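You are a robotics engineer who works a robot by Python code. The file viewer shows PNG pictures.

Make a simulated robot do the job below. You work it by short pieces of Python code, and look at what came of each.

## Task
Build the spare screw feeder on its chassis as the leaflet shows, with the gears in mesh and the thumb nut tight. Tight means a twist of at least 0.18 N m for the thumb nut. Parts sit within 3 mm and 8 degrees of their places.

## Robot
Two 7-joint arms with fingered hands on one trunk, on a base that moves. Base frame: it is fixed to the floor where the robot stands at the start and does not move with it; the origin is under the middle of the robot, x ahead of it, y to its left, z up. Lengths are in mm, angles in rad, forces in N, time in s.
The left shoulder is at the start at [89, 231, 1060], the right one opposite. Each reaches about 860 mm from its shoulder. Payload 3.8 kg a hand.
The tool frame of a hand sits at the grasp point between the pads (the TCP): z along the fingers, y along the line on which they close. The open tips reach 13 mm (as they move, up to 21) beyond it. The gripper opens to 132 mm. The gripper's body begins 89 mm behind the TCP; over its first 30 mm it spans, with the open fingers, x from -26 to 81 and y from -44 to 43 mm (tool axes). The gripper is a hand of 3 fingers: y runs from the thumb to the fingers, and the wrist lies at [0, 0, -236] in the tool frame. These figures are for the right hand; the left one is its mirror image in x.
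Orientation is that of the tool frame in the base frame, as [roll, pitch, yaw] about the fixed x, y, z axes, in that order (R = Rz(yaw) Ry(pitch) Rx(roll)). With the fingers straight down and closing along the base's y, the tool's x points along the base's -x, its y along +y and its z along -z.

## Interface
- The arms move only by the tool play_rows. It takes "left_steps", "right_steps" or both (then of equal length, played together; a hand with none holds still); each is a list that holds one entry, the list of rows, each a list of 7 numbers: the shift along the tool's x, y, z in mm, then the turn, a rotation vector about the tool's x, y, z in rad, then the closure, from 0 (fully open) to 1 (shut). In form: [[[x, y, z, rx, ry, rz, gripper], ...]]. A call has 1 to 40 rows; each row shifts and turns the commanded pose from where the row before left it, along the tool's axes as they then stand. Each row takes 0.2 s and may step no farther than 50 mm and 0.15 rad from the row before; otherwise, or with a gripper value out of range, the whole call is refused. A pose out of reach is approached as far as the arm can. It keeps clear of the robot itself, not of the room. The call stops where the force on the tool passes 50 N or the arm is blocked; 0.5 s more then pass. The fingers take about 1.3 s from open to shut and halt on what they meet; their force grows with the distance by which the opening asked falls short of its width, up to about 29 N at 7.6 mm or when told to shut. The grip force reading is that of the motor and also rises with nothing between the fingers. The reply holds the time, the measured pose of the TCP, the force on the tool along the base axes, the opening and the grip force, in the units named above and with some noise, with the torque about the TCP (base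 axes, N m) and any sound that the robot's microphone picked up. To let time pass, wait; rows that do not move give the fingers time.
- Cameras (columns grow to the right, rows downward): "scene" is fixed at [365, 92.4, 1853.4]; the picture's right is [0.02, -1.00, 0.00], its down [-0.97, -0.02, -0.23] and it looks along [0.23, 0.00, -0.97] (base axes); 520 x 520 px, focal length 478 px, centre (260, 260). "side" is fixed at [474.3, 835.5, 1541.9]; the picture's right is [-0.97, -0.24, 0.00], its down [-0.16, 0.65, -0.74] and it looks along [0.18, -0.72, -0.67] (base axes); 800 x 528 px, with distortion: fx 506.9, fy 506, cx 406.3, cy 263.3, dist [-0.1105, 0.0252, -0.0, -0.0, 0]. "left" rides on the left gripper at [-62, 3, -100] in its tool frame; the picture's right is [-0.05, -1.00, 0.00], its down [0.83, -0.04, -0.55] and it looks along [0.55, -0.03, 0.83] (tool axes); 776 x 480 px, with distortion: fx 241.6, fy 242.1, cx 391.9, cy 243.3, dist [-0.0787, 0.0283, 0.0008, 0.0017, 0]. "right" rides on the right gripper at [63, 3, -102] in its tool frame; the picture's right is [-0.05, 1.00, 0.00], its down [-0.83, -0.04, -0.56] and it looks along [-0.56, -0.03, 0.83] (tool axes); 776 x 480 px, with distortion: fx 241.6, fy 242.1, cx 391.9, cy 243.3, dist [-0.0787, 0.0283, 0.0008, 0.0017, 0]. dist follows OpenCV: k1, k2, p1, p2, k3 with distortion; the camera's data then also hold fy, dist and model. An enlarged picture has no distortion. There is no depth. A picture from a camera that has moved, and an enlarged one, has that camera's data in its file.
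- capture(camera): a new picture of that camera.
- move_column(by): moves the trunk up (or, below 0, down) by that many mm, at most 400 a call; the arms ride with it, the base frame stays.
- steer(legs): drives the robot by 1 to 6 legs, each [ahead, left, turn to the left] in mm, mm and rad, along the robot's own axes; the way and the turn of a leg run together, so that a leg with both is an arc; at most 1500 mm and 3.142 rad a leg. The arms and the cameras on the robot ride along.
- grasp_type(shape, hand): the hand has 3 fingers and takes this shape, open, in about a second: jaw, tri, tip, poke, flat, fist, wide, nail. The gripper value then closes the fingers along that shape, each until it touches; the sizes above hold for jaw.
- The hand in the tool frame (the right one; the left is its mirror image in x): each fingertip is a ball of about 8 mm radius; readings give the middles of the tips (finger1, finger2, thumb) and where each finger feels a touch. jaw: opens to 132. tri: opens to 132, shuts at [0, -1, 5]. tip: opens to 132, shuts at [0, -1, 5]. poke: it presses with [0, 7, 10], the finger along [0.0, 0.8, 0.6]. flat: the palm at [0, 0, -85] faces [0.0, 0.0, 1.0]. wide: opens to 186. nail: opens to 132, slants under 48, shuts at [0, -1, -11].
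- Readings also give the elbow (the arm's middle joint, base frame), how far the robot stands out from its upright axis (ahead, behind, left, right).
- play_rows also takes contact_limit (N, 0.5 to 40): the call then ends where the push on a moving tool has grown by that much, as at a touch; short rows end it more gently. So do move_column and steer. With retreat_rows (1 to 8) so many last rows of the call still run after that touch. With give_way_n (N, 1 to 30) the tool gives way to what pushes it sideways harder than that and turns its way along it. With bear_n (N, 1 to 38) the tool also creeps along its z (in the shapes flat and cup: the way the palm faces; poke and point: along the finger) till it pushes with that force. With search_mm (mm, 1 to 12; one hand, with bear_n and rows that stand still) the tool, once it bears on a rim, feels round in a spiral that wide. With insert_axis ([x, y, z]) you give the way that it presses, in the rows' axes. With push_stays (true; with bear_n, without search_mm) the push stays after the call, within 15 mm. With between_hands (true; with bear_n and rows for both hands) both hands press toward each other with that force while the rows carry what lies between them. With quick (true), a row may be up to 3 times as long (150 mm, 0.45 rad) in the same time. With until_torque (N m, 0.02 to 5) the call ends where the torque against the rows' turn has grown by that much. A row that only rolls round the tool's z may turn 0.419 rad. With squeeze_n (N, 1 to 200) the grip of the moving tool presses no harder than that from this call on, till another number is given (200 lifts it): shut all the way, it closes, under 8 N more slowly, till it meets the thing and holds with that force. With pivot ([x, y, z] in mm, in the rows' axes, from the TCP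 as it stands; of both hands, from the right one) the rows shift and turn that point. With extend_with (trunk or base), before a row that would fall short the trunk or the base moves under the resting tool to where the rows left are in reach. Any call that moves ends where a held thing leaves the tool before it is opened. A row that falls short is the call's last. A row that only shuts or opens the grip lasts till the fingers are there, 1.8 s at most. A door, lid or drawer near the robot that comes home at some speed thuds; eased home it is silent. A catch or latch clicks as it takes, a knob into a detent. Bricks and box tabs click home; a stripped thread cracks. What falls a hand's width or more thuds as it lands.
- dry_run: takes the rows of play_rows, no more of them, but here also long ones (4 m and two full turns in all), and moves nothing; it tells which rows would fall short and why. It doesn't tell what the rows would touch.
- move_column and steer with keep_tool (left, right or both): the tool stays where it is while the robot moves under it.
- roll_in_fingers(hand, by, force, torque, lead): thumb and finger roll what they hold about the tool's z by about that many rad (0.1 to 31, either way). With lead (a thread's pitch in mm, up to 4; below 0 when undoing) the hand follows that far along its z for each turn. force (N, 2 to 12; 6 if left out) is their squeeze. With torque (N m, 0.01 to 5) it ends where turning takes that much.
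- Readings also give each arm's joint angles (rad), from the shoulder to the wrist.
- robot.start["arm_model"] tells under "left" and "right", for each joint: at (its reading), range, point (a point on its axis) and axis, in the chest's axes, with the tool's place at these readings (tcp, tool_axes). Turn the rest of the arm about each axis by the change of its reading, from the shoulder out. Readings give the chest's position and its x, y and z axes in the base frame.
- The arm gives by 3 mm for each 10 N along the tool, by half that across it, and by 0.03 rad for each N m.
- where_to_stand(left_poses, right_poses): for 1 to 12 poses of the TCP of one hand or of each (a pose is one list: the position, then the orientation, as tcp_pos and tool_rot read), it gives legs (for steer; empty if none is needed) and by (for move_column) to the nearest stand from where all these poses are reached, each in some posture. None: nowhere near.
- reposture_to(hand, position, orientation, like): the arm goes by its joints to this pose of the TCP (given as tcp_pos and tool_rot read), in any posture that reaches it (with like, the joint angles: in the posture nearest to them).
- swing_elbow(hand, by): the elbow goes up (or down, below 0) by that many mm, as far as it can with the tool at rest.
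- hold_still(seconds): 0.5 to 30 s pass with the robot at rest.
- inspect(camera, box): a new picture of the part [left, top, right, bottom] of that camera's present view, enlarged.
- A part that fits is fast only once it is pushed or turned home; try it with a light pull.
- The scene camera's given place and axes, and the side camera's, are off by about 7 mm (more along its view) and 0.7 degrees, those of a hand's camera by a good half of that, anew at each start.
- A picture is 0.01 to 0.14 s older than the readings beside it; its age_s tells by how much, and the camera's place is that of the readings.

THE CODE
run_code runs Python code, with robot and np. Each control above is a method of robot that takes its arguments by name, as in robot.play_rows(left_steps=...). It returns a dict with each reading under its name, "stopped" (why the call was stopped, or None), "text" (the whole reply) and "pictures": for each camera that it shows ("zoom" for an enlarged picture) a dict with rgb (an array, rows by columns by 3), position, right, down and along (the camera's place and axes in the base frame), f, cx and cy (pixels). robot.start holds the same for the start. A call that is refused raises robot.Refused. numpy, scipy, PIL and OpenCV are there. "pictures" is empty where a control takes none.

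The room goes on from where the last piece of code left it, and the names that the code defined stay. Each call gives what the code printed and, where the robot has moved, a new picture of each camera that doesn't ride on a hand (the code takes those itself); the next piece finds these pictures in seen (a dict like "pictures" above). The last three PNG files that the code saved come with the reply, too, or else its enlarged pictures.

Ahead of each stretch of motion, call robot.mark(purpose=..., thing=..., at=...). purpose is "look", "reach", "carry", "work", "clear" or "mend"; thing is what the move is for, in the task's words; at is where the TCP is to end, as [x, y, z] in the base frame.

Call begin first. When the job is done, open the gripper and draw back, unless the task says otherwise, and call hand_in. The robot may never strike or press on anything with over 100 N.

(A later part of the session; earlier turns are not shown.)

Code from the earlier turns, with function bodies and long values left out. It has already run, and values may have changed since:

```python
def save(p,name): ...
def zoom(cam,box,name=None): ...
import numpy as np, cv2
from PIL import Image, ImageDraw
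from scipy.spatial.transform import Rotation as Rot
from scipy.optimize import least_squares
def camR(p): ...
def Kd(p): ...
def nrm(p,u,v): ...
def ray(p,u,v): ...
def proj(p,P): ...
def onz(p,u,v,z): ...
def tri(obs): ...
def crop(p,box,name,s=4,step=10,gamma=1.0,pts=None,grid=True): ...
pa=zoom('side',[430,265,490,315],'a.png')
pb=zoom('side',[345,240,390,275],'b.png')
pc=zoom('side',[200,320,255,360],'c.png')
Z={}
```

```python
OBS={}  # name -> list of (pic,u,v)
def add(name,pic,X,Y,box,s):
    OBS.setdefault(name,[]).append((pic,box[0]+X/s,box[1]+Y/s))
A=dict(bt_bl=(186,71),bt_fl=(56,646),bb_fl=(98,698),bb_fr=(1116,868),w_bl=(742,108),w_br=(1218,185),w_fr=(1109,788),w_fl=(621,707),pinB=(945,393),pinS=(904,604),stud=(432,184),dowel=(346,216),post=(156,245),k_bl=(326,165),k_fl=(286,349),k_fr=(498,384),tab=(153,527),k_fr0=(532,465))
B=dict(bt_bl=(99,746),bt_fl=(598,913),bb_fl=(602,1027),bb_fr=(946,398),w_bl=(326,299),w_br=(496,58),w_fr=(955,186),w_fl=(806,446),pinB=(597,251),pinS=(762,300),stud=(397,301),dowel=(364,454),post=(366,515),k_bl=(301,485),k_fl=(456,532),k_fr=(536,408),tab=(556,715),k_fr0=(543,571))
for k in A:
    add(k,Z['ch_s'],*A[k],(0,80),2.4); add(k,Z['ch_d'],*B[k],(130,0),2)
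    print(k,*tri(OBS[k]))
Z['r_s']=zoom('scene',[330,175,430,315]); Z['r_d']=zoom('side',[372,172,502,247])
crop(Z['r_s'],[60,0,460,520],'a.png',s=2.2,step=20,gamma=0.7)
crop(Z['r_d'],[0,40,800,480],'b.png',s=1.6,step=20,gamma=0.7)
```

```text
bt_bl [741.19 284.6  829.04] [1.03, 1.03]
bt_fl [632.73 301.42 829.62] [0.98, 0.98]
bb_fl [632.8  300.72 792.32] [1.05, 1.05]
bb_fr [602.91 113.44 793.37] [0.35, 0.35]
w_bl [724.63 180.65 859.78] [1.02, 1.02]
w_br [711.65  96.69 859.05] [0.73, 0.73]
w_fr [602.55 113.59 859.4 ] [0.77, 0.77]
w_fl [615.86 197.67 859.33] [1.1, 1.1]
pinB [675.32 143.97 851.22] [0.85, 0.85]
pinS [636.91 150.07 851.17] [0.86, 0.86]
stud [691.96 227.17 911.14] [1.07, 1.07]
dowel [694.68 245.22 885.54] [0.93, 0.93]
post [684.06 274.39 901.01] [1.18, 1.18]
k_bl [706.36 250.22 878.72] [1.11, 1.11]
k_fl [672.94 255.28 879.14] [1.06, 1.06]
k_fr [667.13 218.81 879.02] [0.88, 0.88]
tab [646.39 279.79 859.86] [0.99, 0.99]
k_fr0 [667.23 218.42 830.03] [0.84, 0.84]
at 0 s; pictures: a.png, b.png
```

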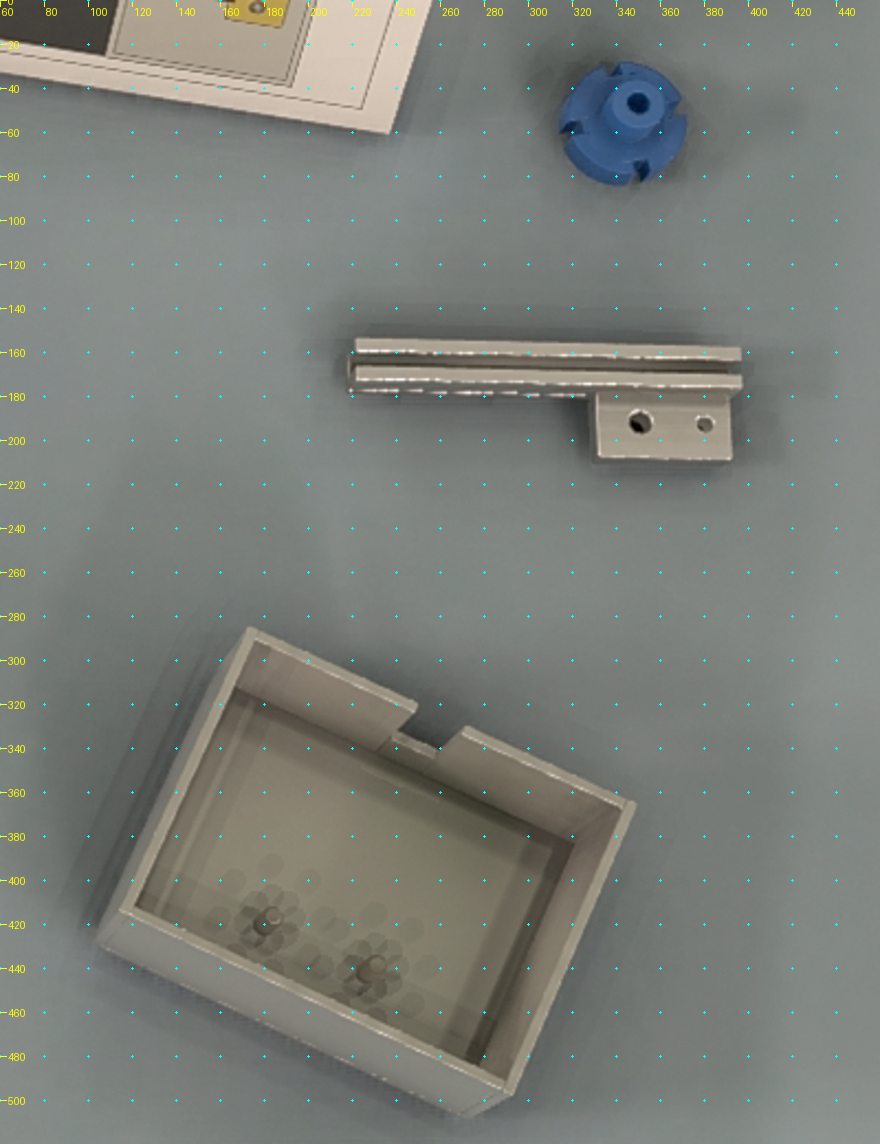

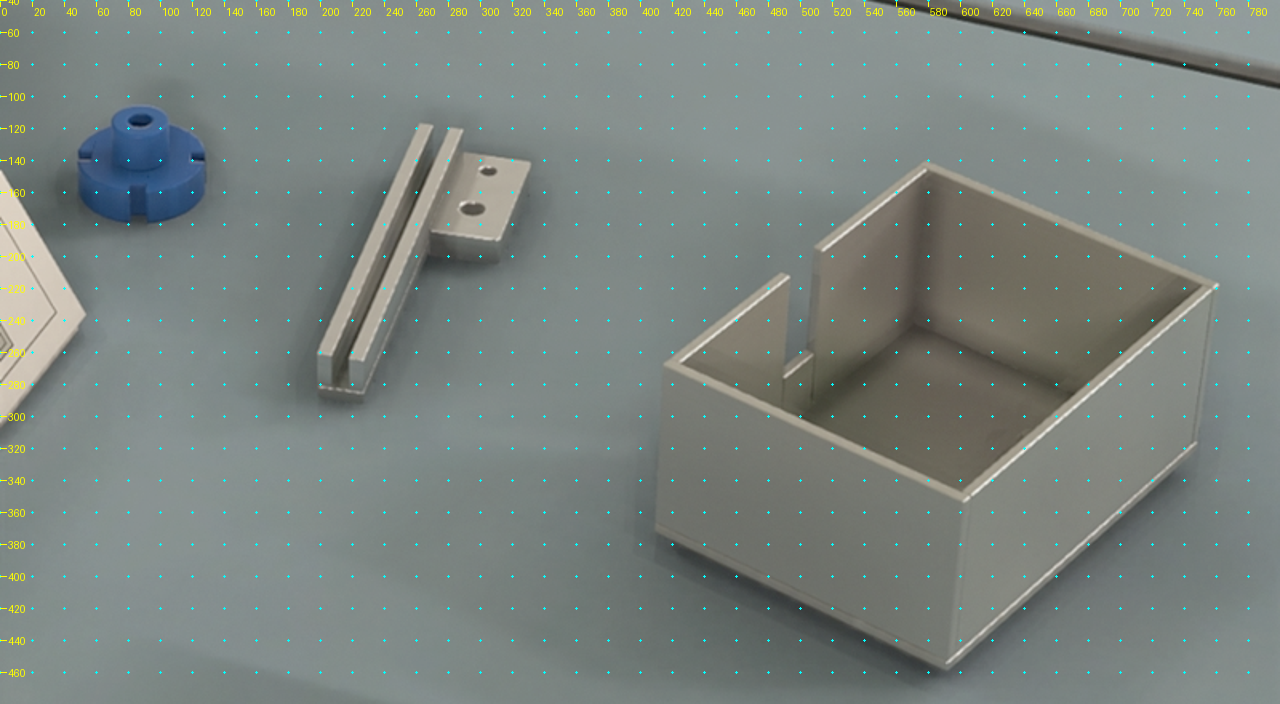

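```python
A=dict(blue=(638,103),railH=(640,423),railh=(706,424),rail_a=(356,338),rail_b=(741,348),rail_c=(742,388),rail_d=(356,379),rail_t1=(732,459),rail_t2=(597,457),h_1=(249,627),h_2=(636,804),h_3=(512,1094),h_4=(119,911),h_4b=(98,945),h_3b=(470,1118))
B=dict(blue=(140,120),railH=(472,208),railh=(488,171),rail_a=(318,353),rail_b=(420,124),rail_c=(463,129),rail_d=(364,360),rail_t1=(531,162),rail_t2=(500,239),h_1=(664,364),h_2=(926,162),h_3=(1219,285),h_4=(966,501),h_4b=(947,668),h_3b=(1197,445))
for k in A:
    add(k,Z['r_s'],*A[k],(60,0),2.2); add(k,Z['r_d'],*B[k],(0,40),1.6)
    print(k,*tri(OBS[k]))
Z['g_s']=zoom('scene',[80,110,190,300]); Z['g_d']=zoom('side',[205,320,470,480])
crop(Z['g_s'],[100,0,430,520],'a.png',s=2.4,step=20,gamma=0.7)
crop(Z['g_d'],[0,20,800,500],'b.png',s=1.6,step=20,gamma=0.7)
```

```text
blue [ 792.92 -235.58  812.26] [0.21, 0.21]
railH [ 701.98 -235.    799.42] [0.33, 0.33]
railh [ 701.96 -253.71  798.99] [0.18, 0.18]
rail_a [ 723.86 -154.55  805.05] [0.23, 0.23]
rail_b [ 722.81 -263.05  804.58] [0.23, 0.23]
rail_c [ 710.8  -262.38  805.29] [0.27, 0.27]
rail_d [ 711.72 -154.04  805.32] [0.29, 0.29]
rail_t1 [ 691.68 -260.35  799.21] [0.16, 0.16]
rail_t2 [ 691.62 -222.24  799.8 ] [0.29, 0.29]
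h_1 [ 628.47 -113.2   847.23] [0.5, 0.5]
h_2 [ 581.69 -213.44  847.11] [0.15, 0.15]
h_3 [ 504.53 -177.19  847.46] [0.15, 0.15]
h_4 [551.03 -76.78 847.86] [0.37, 0.37]
h_4b [551.3  -79.56 795.97] [0.61, 0.61]
h_3b [ 504.48 -178.71  798.18] [0.02, 0.02]
at 0 s; pictures: a.png, b.png
```

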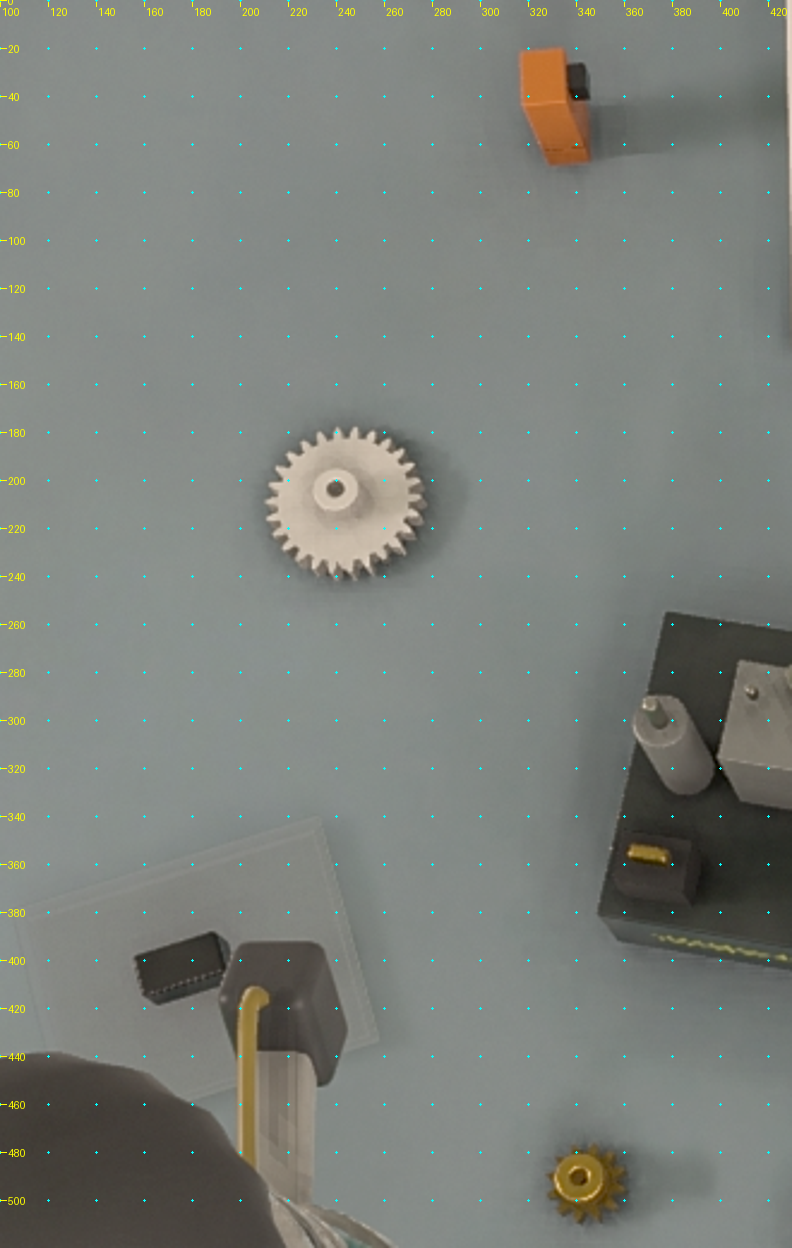

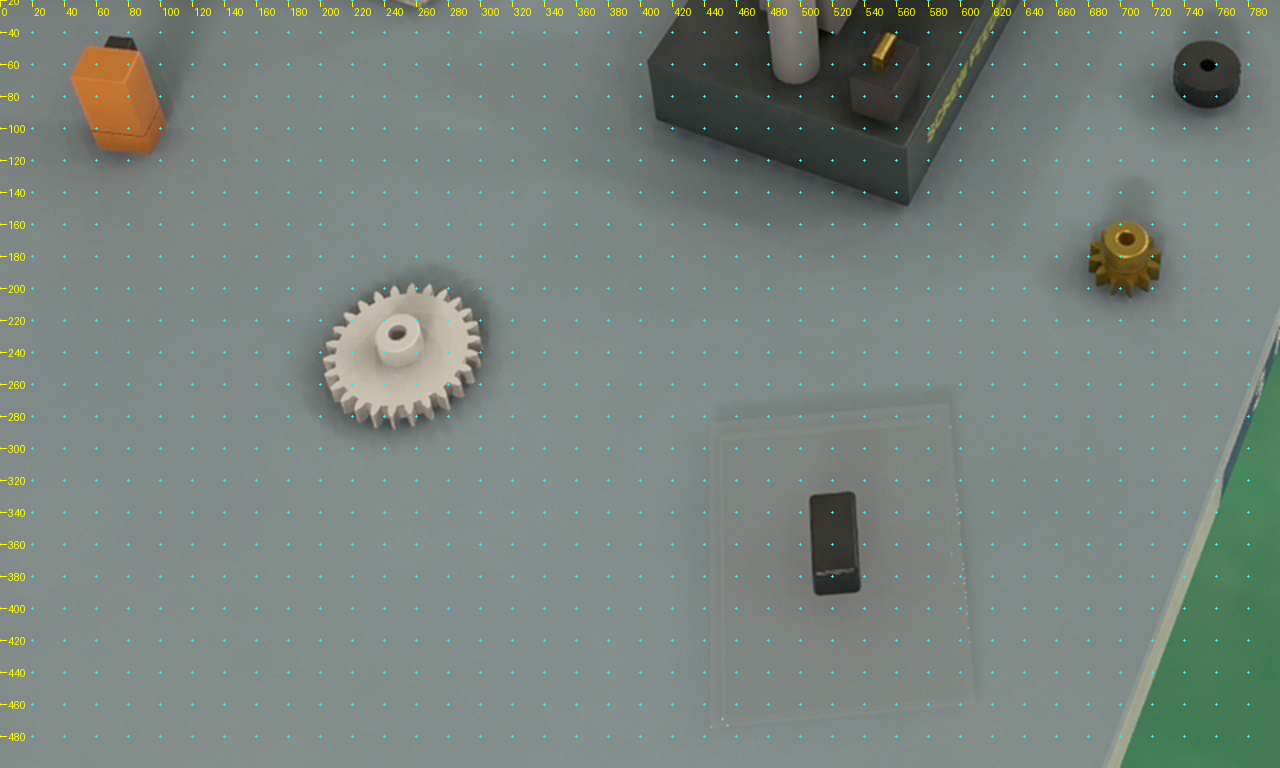

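```python
S0=robot.start['pictures']['scene']; D0=robot.start['pictures']['side']
def pair(P,half,name,key,gamma=0.7):
    u,v=proj(S0,P); h=half*S0['f']/np.linalg.norm(np.array(P)-S0['position'])
    a=zoom('scene',[u-h,v-h,u+h,v+h])
    u,v=proj(D0,P); h=half*D0['f']/np.linalg.norm(np.array(P)-D0['position'])
    b=zoom('side',[u-h,v-h,u+h,v+h])
    Z[key+'_s']=a; Z[key+'_d']=b
    im=Image.new('RGB',(1040,525))
    im.paste(crop(a,[0,0,520,520],None,s=1,step=40,gamma=gamma),(0,0))
    im.paste(crop(b,[140,0,660,525],None,s=1,step=40,gamma=gamma),(520,0))
    im.save(name)
def addp(name,key,a,b):
    OBS[name]=[(Z[key+'_s'],a[0],a[1]),(Z[key+'_d'],b[0]-520+140,b[1])]
    print(name,*tri(OBS[name]))
A=dict(gear=(335,488),pinion=(578,1176),org=(543,76)); B=dict(gear=(397,332),pinion=(1126,238),org=(106,62))
G={}
for k in A:
    G[k]=tri([(Z['g_s'],100+A[k][0]/2.4,A[k][1]/2.4),(Z['g_d'],B[k][0]/1.6,20+B[k][1]/1.6)])[0]; print(k,G[k])
pair(G['gear']-[0,0,8],45,'a.png','gear'); pair(G['pinion']-[0,0,8],30,'b.png','pinion'); pair(G['org']-[0,0,20],40,'c.png','org')
```

```text
gear [794.32 409.33 806.41]
pinion [546.58 306.69 808.18]
org [942.29 339.38 833.61]
at 0 s; pictures: a.png, b.png, c.png
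```

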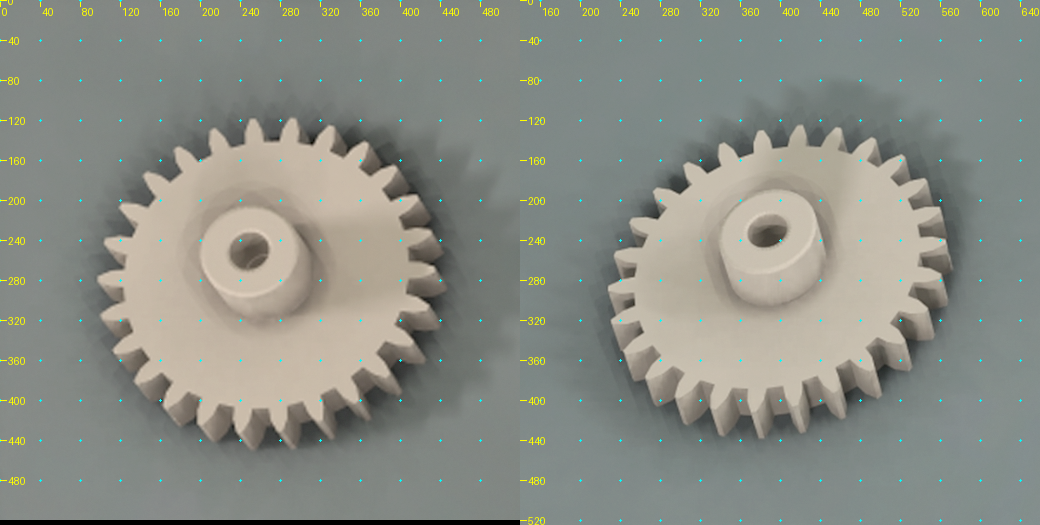

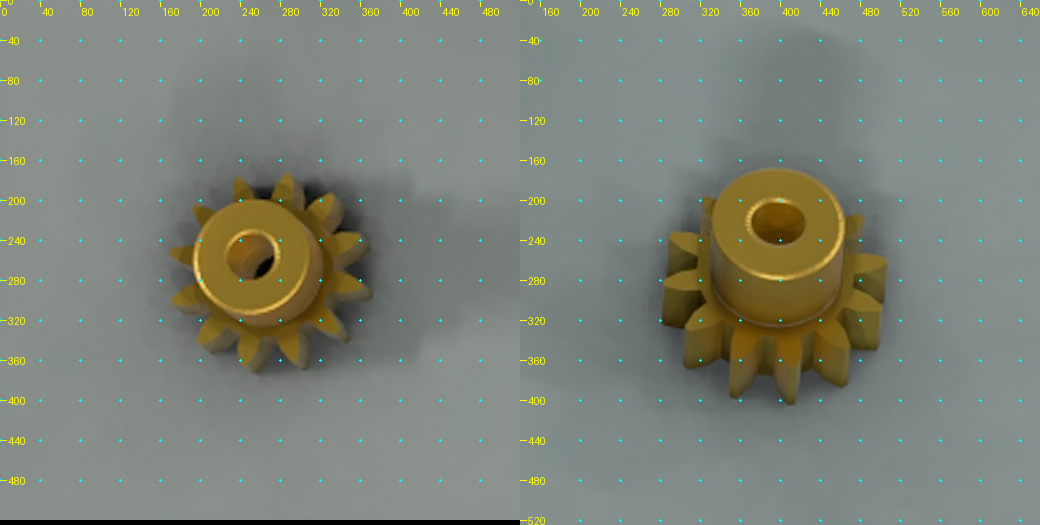

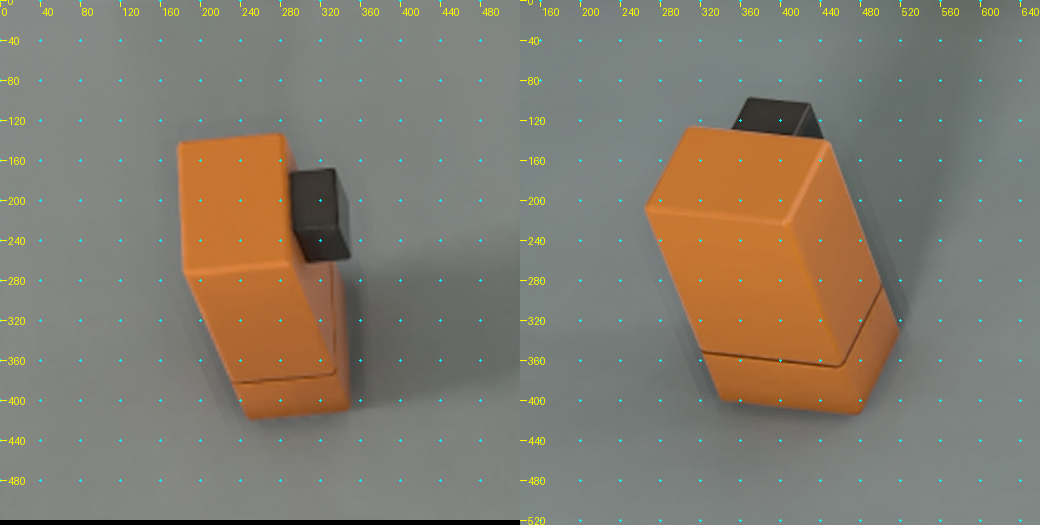

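```python
addp('gear','gear',(249,251),(767,231))
addp('pinion','pinion',(252,256),(777,222))
addp('o1','org',(178,143),(645,209)); addp('o2','org',(283,134),(690,126)); addp('o3','org',(290,264),(830,143)); addp('o4','org',(185,272),(789,223))
addp('o4b','org',(248,419),(860,413)); addp('o3b','org',(349,410),(900,330));addp('on1','org',(335,169),(749,97));addp('on2','org',(338,226),(810,103))
n0=onz(S0,206,296.5,805); y0=onz(S0,263.5,290,805); r0=onz(S0,286,199,800); print(n0,y0,r0)
pair(n0-[0,0,5],30,'a.png','nut',0.5); pair(y0,40,'b.png','yel'); pair(r0,30,'c.png','red')
```

```text
gear [794.36 409.26 805.94] [1.41, 1.41]
pinion [546.59 306.35 807.46] [0.75, 0.75]
o1 [952.51 348.59 832.23] [1.46, 1.46]
o2 [954.04 333.1  832.49] [1.42, 1.42]
o3 [932.98 330.78 832.08] [1.3, 1.3]
o4 [931.15 346.03 832.45] [1.22, 1.22]
o4b [931.26 345.78 788.09] [1.35, 1.35]
o3b [932.87 330.38 788.41] [1.36, 1.36]
on1 [949.08 325.3  831.49] [1.47, 1.47]
on2 [939.74 324.25 831.58] [1.46, 1.46]
[531.27 214.6  805.  ] [547.89  87.6  805.  ] [764.87  38.15 800.  ]
at 0 s; pictures: a.png, b.png, c.png
```

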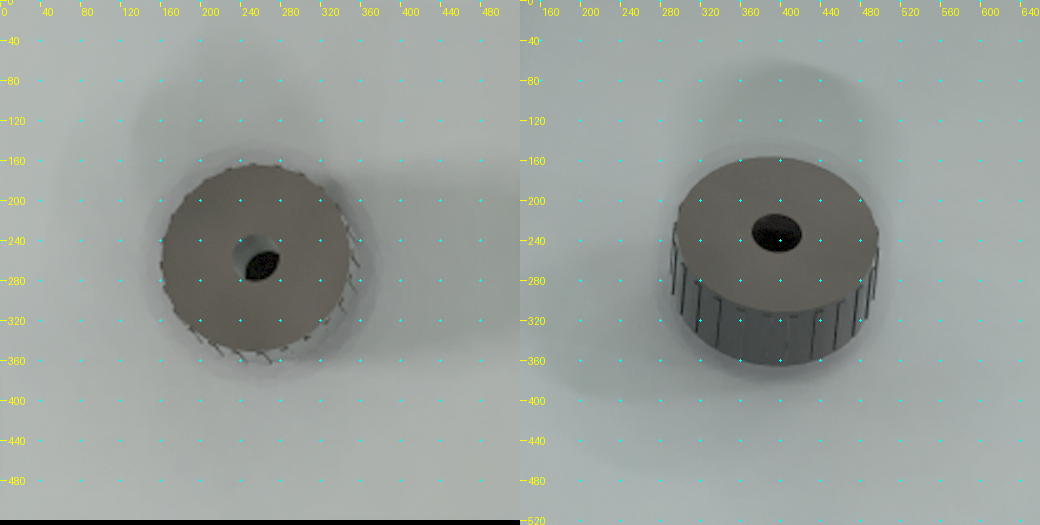

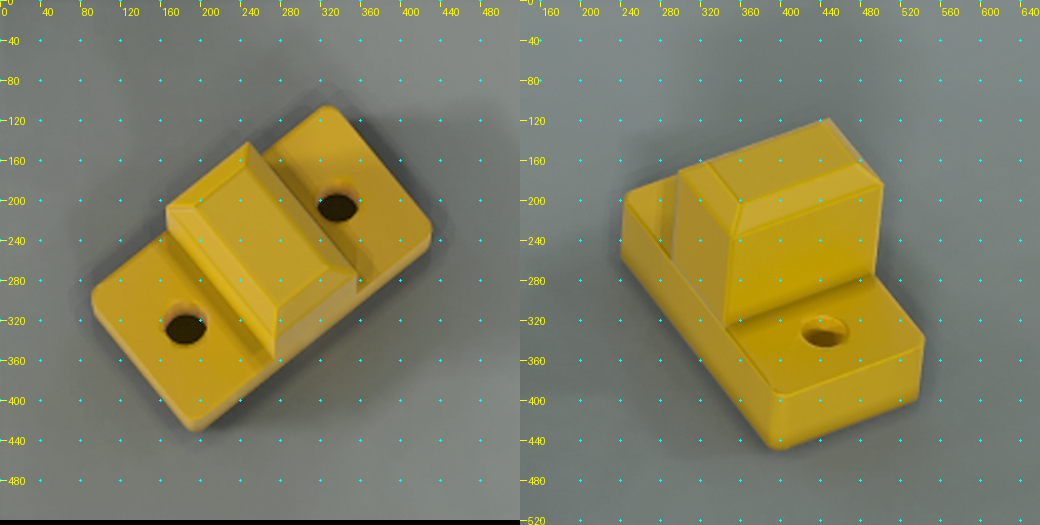

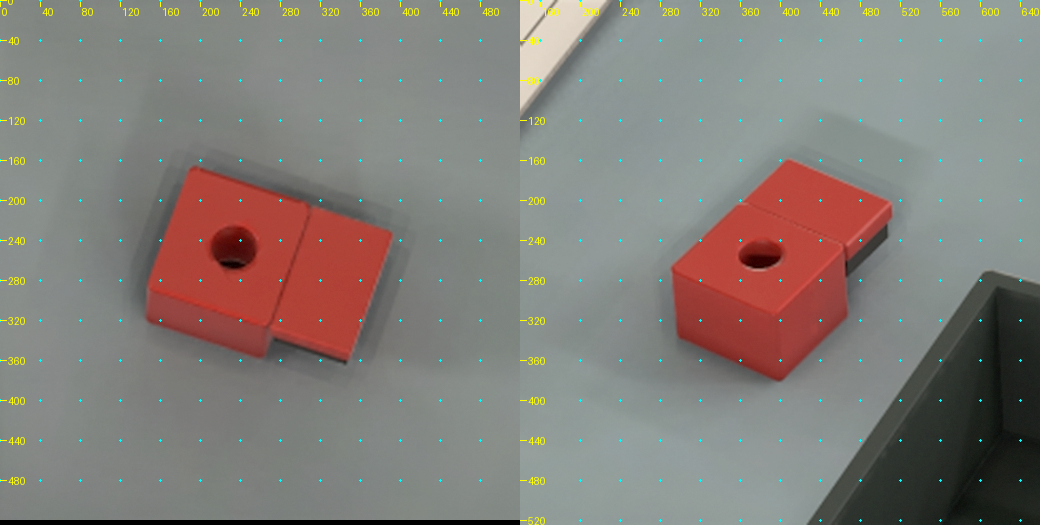

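```python
addp('nut','nut',(255,257),(777,233))
addp('yh1','yel',(186,321),(825,331))
addp('yt1','yel',(191,204),(742,203)); addp('yt2','yel',(276,305),(858,162));addp('yt3','yel',(329,266),(827,123));addp('yt4','yel',(244,165),(710,162))
addp('yb','yel',(196,433),(919,398))
addp('red','red',(233,247),(761,254)); addp('r1','red',(191,166),(672,267)); addp('r2','red',(148,286),(777,315)); addp('r3','red',(352,353),(891,203)); addp('r4','red',(392,233),(788,159)); addp('r2b','red',(147,321),(780,381))
l0=onz(S0,104,257,808); print(l0)
pair(l0-[0,0,8],75,'a.png','lid'); pair([792.9,-235.6,803],30,'b.png','blue')
def Rrpy(r): return Rot.from_euler('xyz',r).as_matrix()
st=robot.start
pair(np.array(st['left_tcp_pos'])+[0,0,20],110,'c.png','lh')
```

```text
nut [531.34 214.62 805.59] [0.52, 0.52]
yh1 [538.79  98.79 803.28] [0.27, 0.27]
yt1 [552.97  98.19 826.28] [0.4, 0.4]
yt2 [537.68  85.16 826.17] [0.29, 0.29]
yt3 [543.73  77.27 825.62] [0.18, 0.18]
yt4 [559.16  90.29 825.94] [0.41, 0.41]
yb [523.55  97.01 790.7 ] [0.45, 0.45]
red [765.71  42.32 804.74] [0.66, 0.66]
r1 [778.11  48.5  804.74] [0.63, 0.63]
r2 [759.5   54.61 804.23] [0.47, 0.47]
r3 [750.07  24.94 803.77] [0.68, 0.68]
r4 [768.54  19.16 804.15] [0.72, 0.72]
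r2b [759.67  54.21 790.07] [0.76, 0.76]
[616.79 447.53 808.  ]
at 0 s; pictures: a.png, b.png, c.png
```

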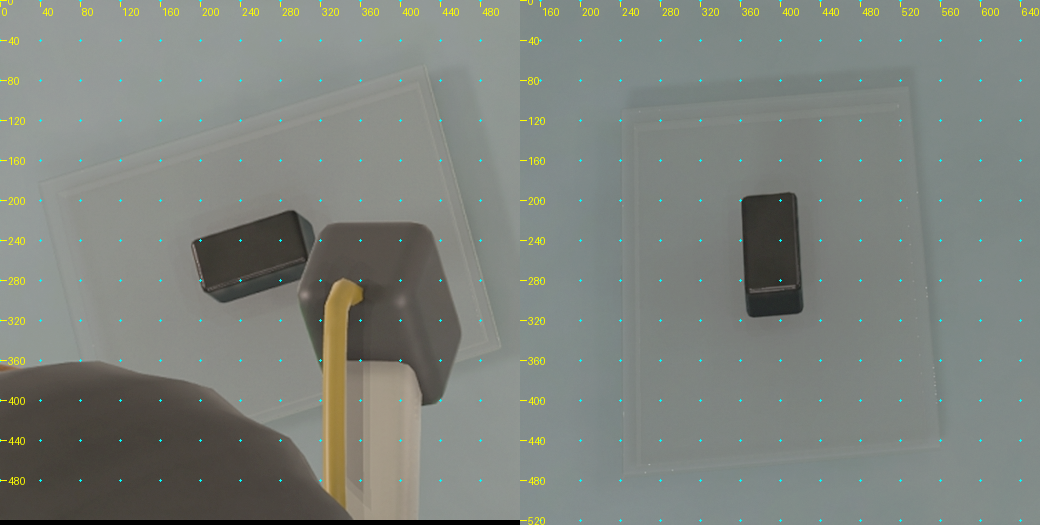

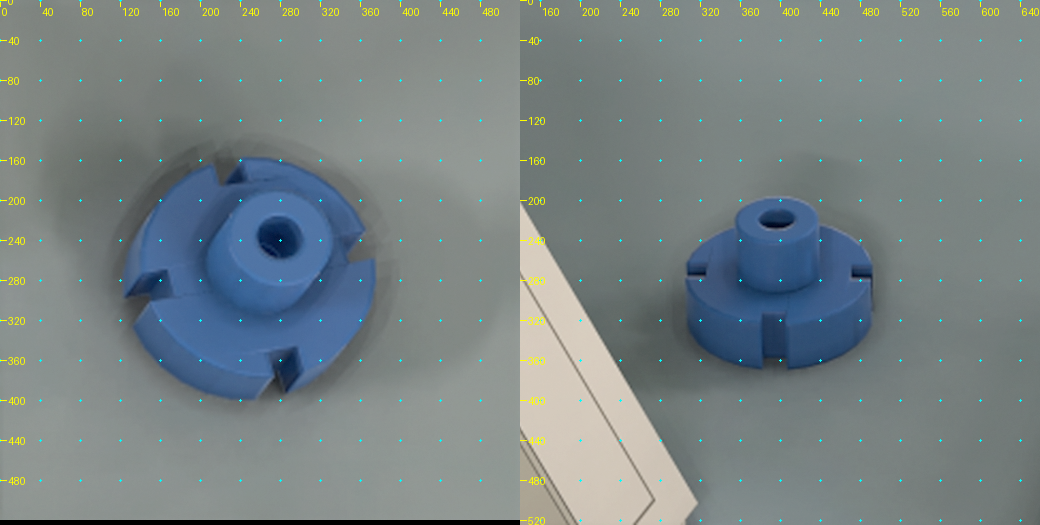

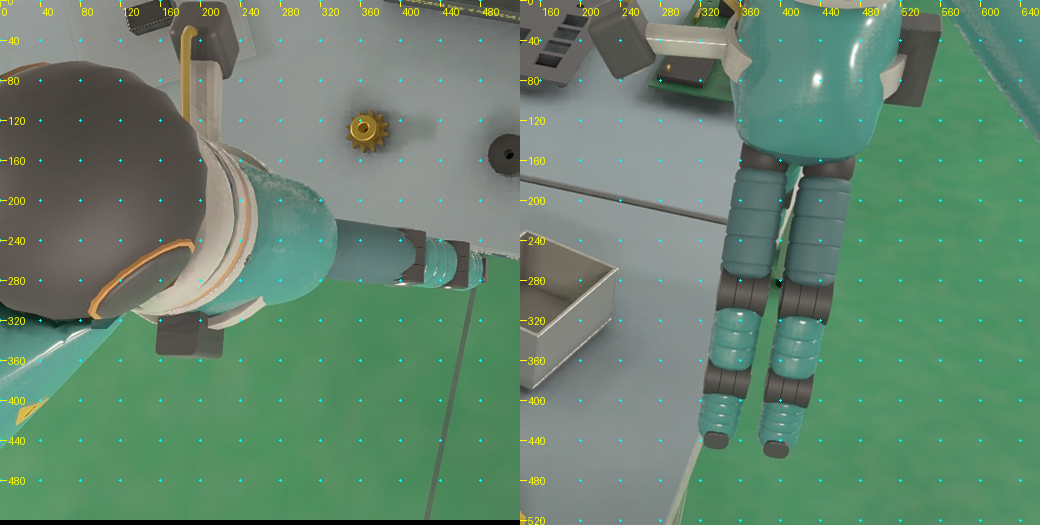

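```python
addp('blue','blue',(280,237),(777,218))
addp('l1','lid',(192,243),(746,291)); addp('l2','lid',(295,211),(741,197)); addp('l3','lid',(307,257),(796,193)); addp('l4','lid',(204,290),(800,287))
addp('lc1','lid',(38,183),(624,474)); addp('lc2','lid',(426,65),(623,108)); addp('lc3','lid',(501,347),(908,87))
def tipsW(st,h):
    R=Rrpy(st[h+'_tool_rot']); return np.array(st[h+'_tcp_pos'])+np.array(st[h+'_fingertips'])@R.T
TL=tipsW(st,'left'); TR=tipsW(st,'right'); print(TL,TR)
a=Z['lh_s']; b=Z['lh_d']
im=Image.new('RGB',(1300,900))
im.paste(crop(a,[400,200,520,330],None,s=4,step=20,pts=proj(a,TL)),(0,0))
im.paste(crop(b,[300,370,440,480],None,s=4,step=20,pts=proj(b,TL)),(500,0))
c=zoom('scene',[340,400,420,480]); Z['rh_s']=c
im.paste(crop(c,[0,80,400,440],None,s=1,step=40,pts=proj(c,TR)),(0,530))
im.save('a.png')
L0=robot.start['pictures']['left'];R0=robot.start['pictures']['right']
pl=zoom('left',[180,150,620,330]); pr=zoom('right',[180,150,620,330])
crop(pl,[0,60,776,420],'b.png',s=1.7,step=40,pts=proj(pl,TL)); crop(pr,[0,60,776,420],'c.png',s=1.7,step=40,pts=proj(pr,TR))
print({k:v for k,v in pl.items() if k!='rgb'},pl['rgb'].shape)
```

```text
blue [ 792.95 -235.76  812.27] [0.25, 0.25]
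l1 [620.61 463.78 808.29] [1.32, 1.32]
l2 [630.23 436.59 808.07] [1.42, 1.42]
l3 [616.2  431.88 808.82] [0.48, 0.48]
l4 [606.89 459.12 808.6 ] [0.79, 0.79]
lc1 [640.74 513.98 792.11] [1.05, 1.05]
lc2 [676.46 408.75 792.83] [1.11, 1.11]
lc3 [595.9  381.44 792.88] [0.94, 0.94]
[[ 440.36  345.66 1141.34]
 [ 415.76  345.74 1141.54]
 [ 429.45  195.3  1142.85]] [[ 269.5   -43.37 1141.93]
 [ 293.7   -43.43 1142.06]
 [ 280.31 -192.5  1142.56]]
{'position': array([ 489.7,  273.5, 1245.9]), 'right': array([ 0.05, -1.  ,  0.  ]), 'down': array([-0.83, -0.04,  0.56]), 'along': array([-0.55, -0.03, -0.83]), 'f': 403.8, 'cx': 375.3, 'cy': 246.7, 'age_s': 0.04} (481, 776, 3)
at 0 s; pictures: a.png, b.png, c.png
```

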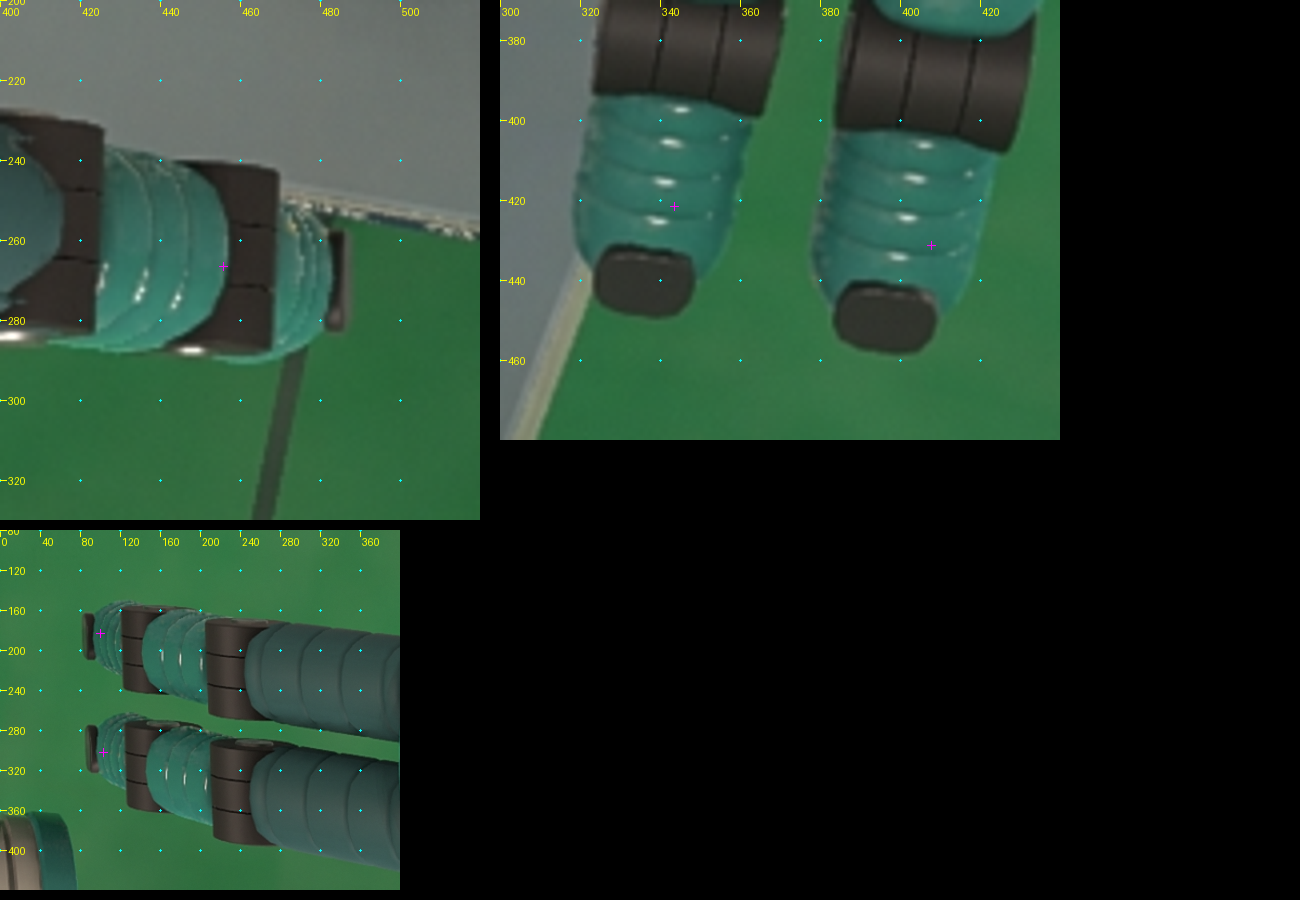

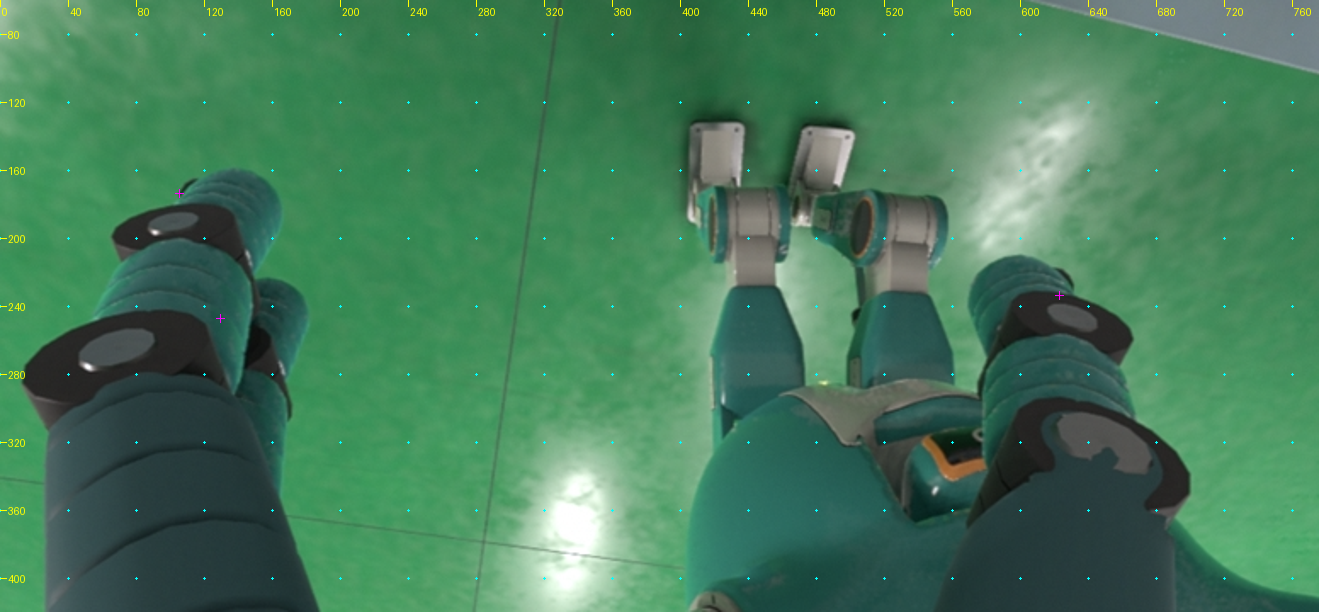

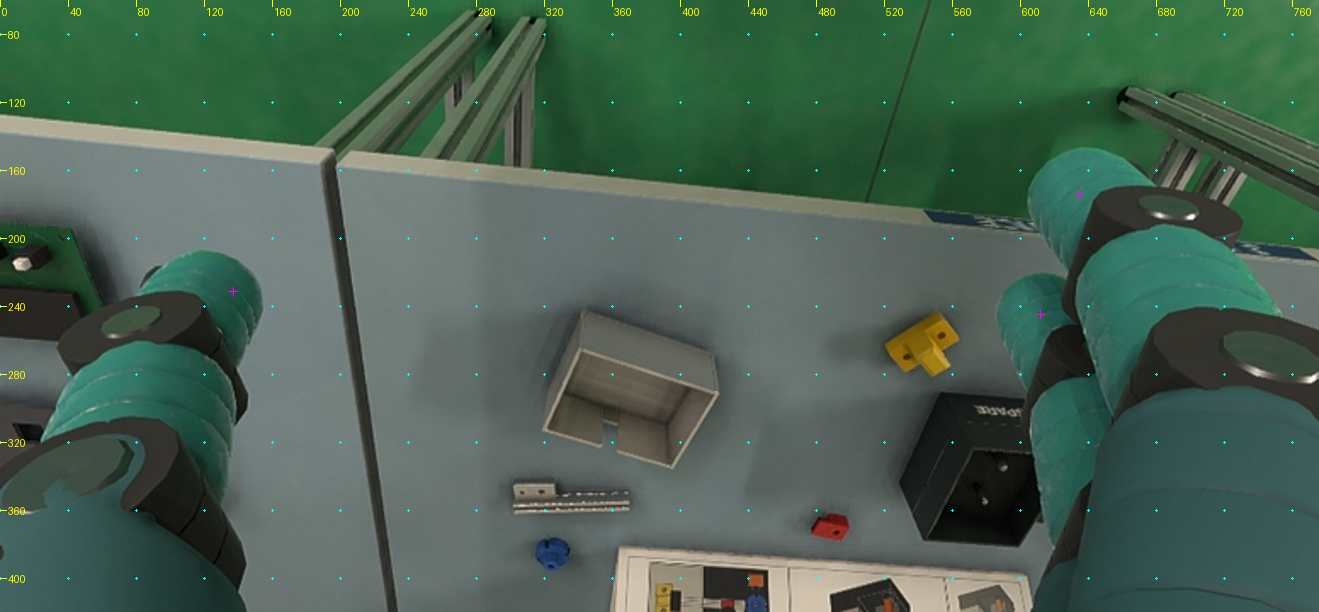

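```python
for n,a,b in [('lf_tl',(195,33.5),(191.5,194)),('lf_tr',(414,65),(318.5,97.5)),('lf_br',(373.5,191.5),(381,207)),('lf_bl',(197.5,163.5),(288,321.5))]:
    print(n,*tri([(S0,*a),(D0,*b)]))
print(onz(S0,195,326,790),onz(S0,520,381,790),onz(S0,0,291,790))
def Rdown(phi):
    # tool y (thumb->fingers) points along base heading phi (deg), z down
    p=np.radians(phi); y=np.array([np.cos(p),np.sin(p),0]); z=np.array([0,0,-1.]); return np.array([np.cross(y,z),y,z]).T
def pose(P,phi): return [float(x) for x in P]+[float(x) for x in Rot.from_matrix(Rdown(phi)).as_euler('xyz')]
print(pose([0,0,0],90))
LP=[pose([794,409,810],-90),pose([675,144,850],-99),pose([547,306,810],-99),pose([531,215,810],-99),pose([692,227,930],-99),pose([942,339,830],-174),pose([942,339,900],-174),pose([618,448,810],-160),pose([664,147,980],-99)]
RP=[pose([566,-145,830],65),pose([664,147,980],171),pose([548,88,820],128),pose([717,-200,800],0),pose([675,205,950],171),pose([766,42,800],162),pose([793,-236,810],90),pose([684,274,950],81)]
print(robot.where_to_stand(left_poses=LP,right_poses=RP))
a=zoom('side',[560,140,800,528],'a.png')
```

```text
lf_tl [1005.09  228.57 1057.66] [1.74, 1.74]
lf_tr [ 936.25 -188.91 1060.93] [1.42, 1.42]
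lf_br [ 789.9  -169.29  789.93] [0.89, 0.89]
lf_bl [857.02 250.3  792.75] [2.38, 2.38]
[467.39 237.88 790.  ] [ 360.79 -467.94  790.  ] [538.67 680.39 790.  ]
[0.0, 0.0, 0.0, 3.141592653589793, 0.0, 3.141592653589793]
{'stopped': None, 'text': 'legs: [[225.0, 225.0, 0.0], [0.0, 0.0, -0.262]]\nby: -100.0', 'legs': [[225.0, 225.0, 0.0], [0.0, 0.0, -0.262]], 'by': -100.0, 'pictures': {}}
at 0 s; pictures: scene, side, a.png
```

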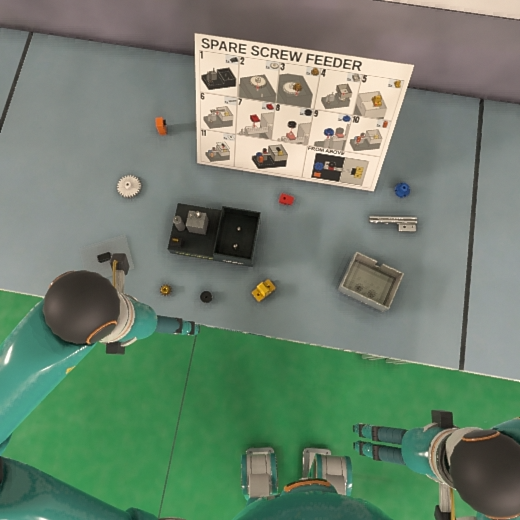

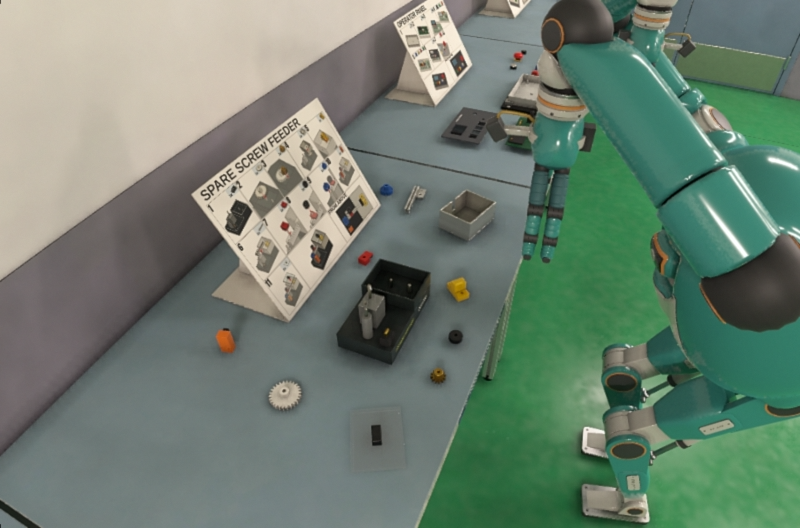

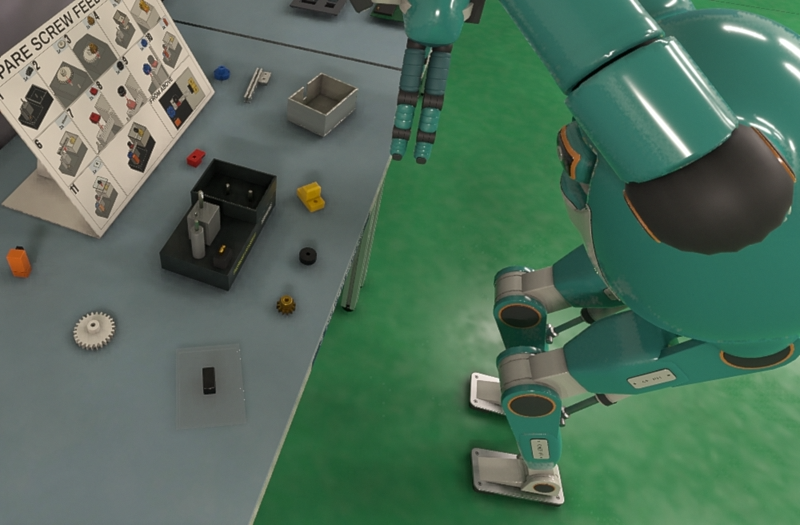

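```python
lib2=r'''
AM=robot.start['arm_model']
def fk(h,q,chest=None,full=False):
    m=AM[h]; R=np.eye(3); t=np.zeros(3); pts=[]
    for i in range(7):
        a=np.array(m['axis'][i]); a/=np.linalg.norm(a); p=np.array(m['point'][i])
        pts.append(R@p+t)
        Ri=Rot.from_rotvec(a*(q[i]-m['at'][i])).as_matrix()
        t=t+R@(p-Ri@p); R=R@Ri
    P=R@np.array(m['tcp'])+t; T=R@np.array(m['tool_axes']).T
    pts=np.array(pts)
    if chest is not None:
        c,C=chest; P=c+C@P; T=C@T; pts=c+pts@C.T
    return (P,T,pts) if full else (P,T)
def chest_of(st): return np.array(st['chest position']),np.array(st['chest axes']).T
def ik(h,P,T,q0,chest,w=3.0):
    rg=np.array(AM[h]['range']); q0=np.clip(q0,rg[:,0]+1e-3,rg[:,1]-1e-3)
    def f(q):
        p,t=fk(h,q,chest)
        return np.r_[p-P,300*Rot.from_matrix(t@T.T).as_rotvec(),w*(q-q0)]
    s=least_squares(f,q0,bounds=(rg[:,0],rg[:,1]))
    return s.x,np.linalg.norm(s.fun[:6])
'''
open('lib2.py','w').write(lib2); exec(lib2)
ch=chest_of(st)
for h in ['left','right']:
    P,T,pts=fk(h,st[h+'_joint angles'],ch,True); print(P,T,pts)
print(tri([(S0,310,482),(D0,652,245)]))
print(tri([(S0,258,449),(D0,583,487)]))
```

```text
[ 429.17  270.27 1146.64] [[-1. -0. -0.]
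 [-0.  1.  0.]
 [ 0.  0. -1.]] [[  66.73  173.5  1029.13]
 [  90.04  230.6  1060.02]
 [ 129.89  303.16 1110.05]
 [ 240.8   453.26 1240.26]
 [ 310.1   409.08 1296.79]
 [ 429.42  270.15 1382.93]
 [ 429.31  270.2  1327.93]]
[ 281.59 -119.01 1148.01] [[-1.  0.  0.]
 [ 0.  1.  0.]
 [-0.  0. -1.]] [[  66.73 -174.3  1029.13]
 [  93.88 -232.1  1055.27]
 [ 161.27 -281.9  1103.56]
 [ 320.72 -376.08 1235.89]
 [ 321.53 -297.88 1297.76]
 [ 281.06 -119.5  1384.36]
 [ 281.24 -119.36 1329.39]]
(array([182.08,  -1.3 , 922.34]), [3.54, 3.54])
(array([115.94,  94.81,  79.81]), [2.7, 2.7])
at 0 s; pictures: none, as the robot has not moved
```

```python
def circ(c,r,n=36,a0=0):
    a=a0+np.arange(n)*2*np.pi/n; return np.array(c)+np.c_[r*np.cos(a),r*np.sin(a),0*a]
def dots(im,uv,box,s,col=(255,0,255),r=1):
    d=ImageDraw.Draw(im)
    for q in np.atleast_2d(uv):
        x=(q[0]-box[0])*s;y=(q[1]-box[1])*s; d.ellipse([x-r,y-r,x+r,y+r],fill=col)
    return im
def over(key,name,rings,gamma=0.7):
    im=Image.new('RGB',(1400,700))
    for j,(suf,box) in enumerate([('_s',[85,85,435,435]),('_d',[225,95,575,445])]):
        p=Z[key+suf]; o=OBS[key][j]; X=tri(OBS[key])[0]; c=onz(p,o[1],o[2],X[2])
        t=crop(p,box,None,s=2,gamma=gamma,grid=False)
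        for k,(r,dz) in enumerate(rings): dots(t,proj(p,circ(c+[0,0,dz],r,48)),box,2,[(255,0,255),(0,255,0),(0,255,255),(255,0,0)][k%4])
        im.paste(t,(700*j,0))
    im.save(name)
over('gear','a.png',[(8,0),(8,-10),(28,-10),(28,-18)])
over('pinion','b.png',[(7,0),(7,-10),(13.5,-10),(13.5,-18)])
over('nut','c.png',[(11,0),(11,-9),(3,0)],0.5)
for i in range(3):
    r=robot.capture(camera='left'); print(r.keys(), r['pictures']['left']['position'],r['pictures']['left']['along'].tolist())
```

```text
dict_keys(['stopped', 'text', 'taken', 'pictures']) [ 489.7  273.5 1245.9] [-0.5548, -0.0312, -0.8314]
dict_keys(['stopped', 'text', 'taken', 'pictures']) [ 489.7  273.5 1245.9] [-0.5548, -0.0312, -0.8314]
dict_keys(['stopped', 'text', 'taken', 'pictures']) [ 489.7  273.5 1245.9] [-0.5548, -0.0312, -0.8314]
at 0 s; pictures: a.png, b.png, c.png
```

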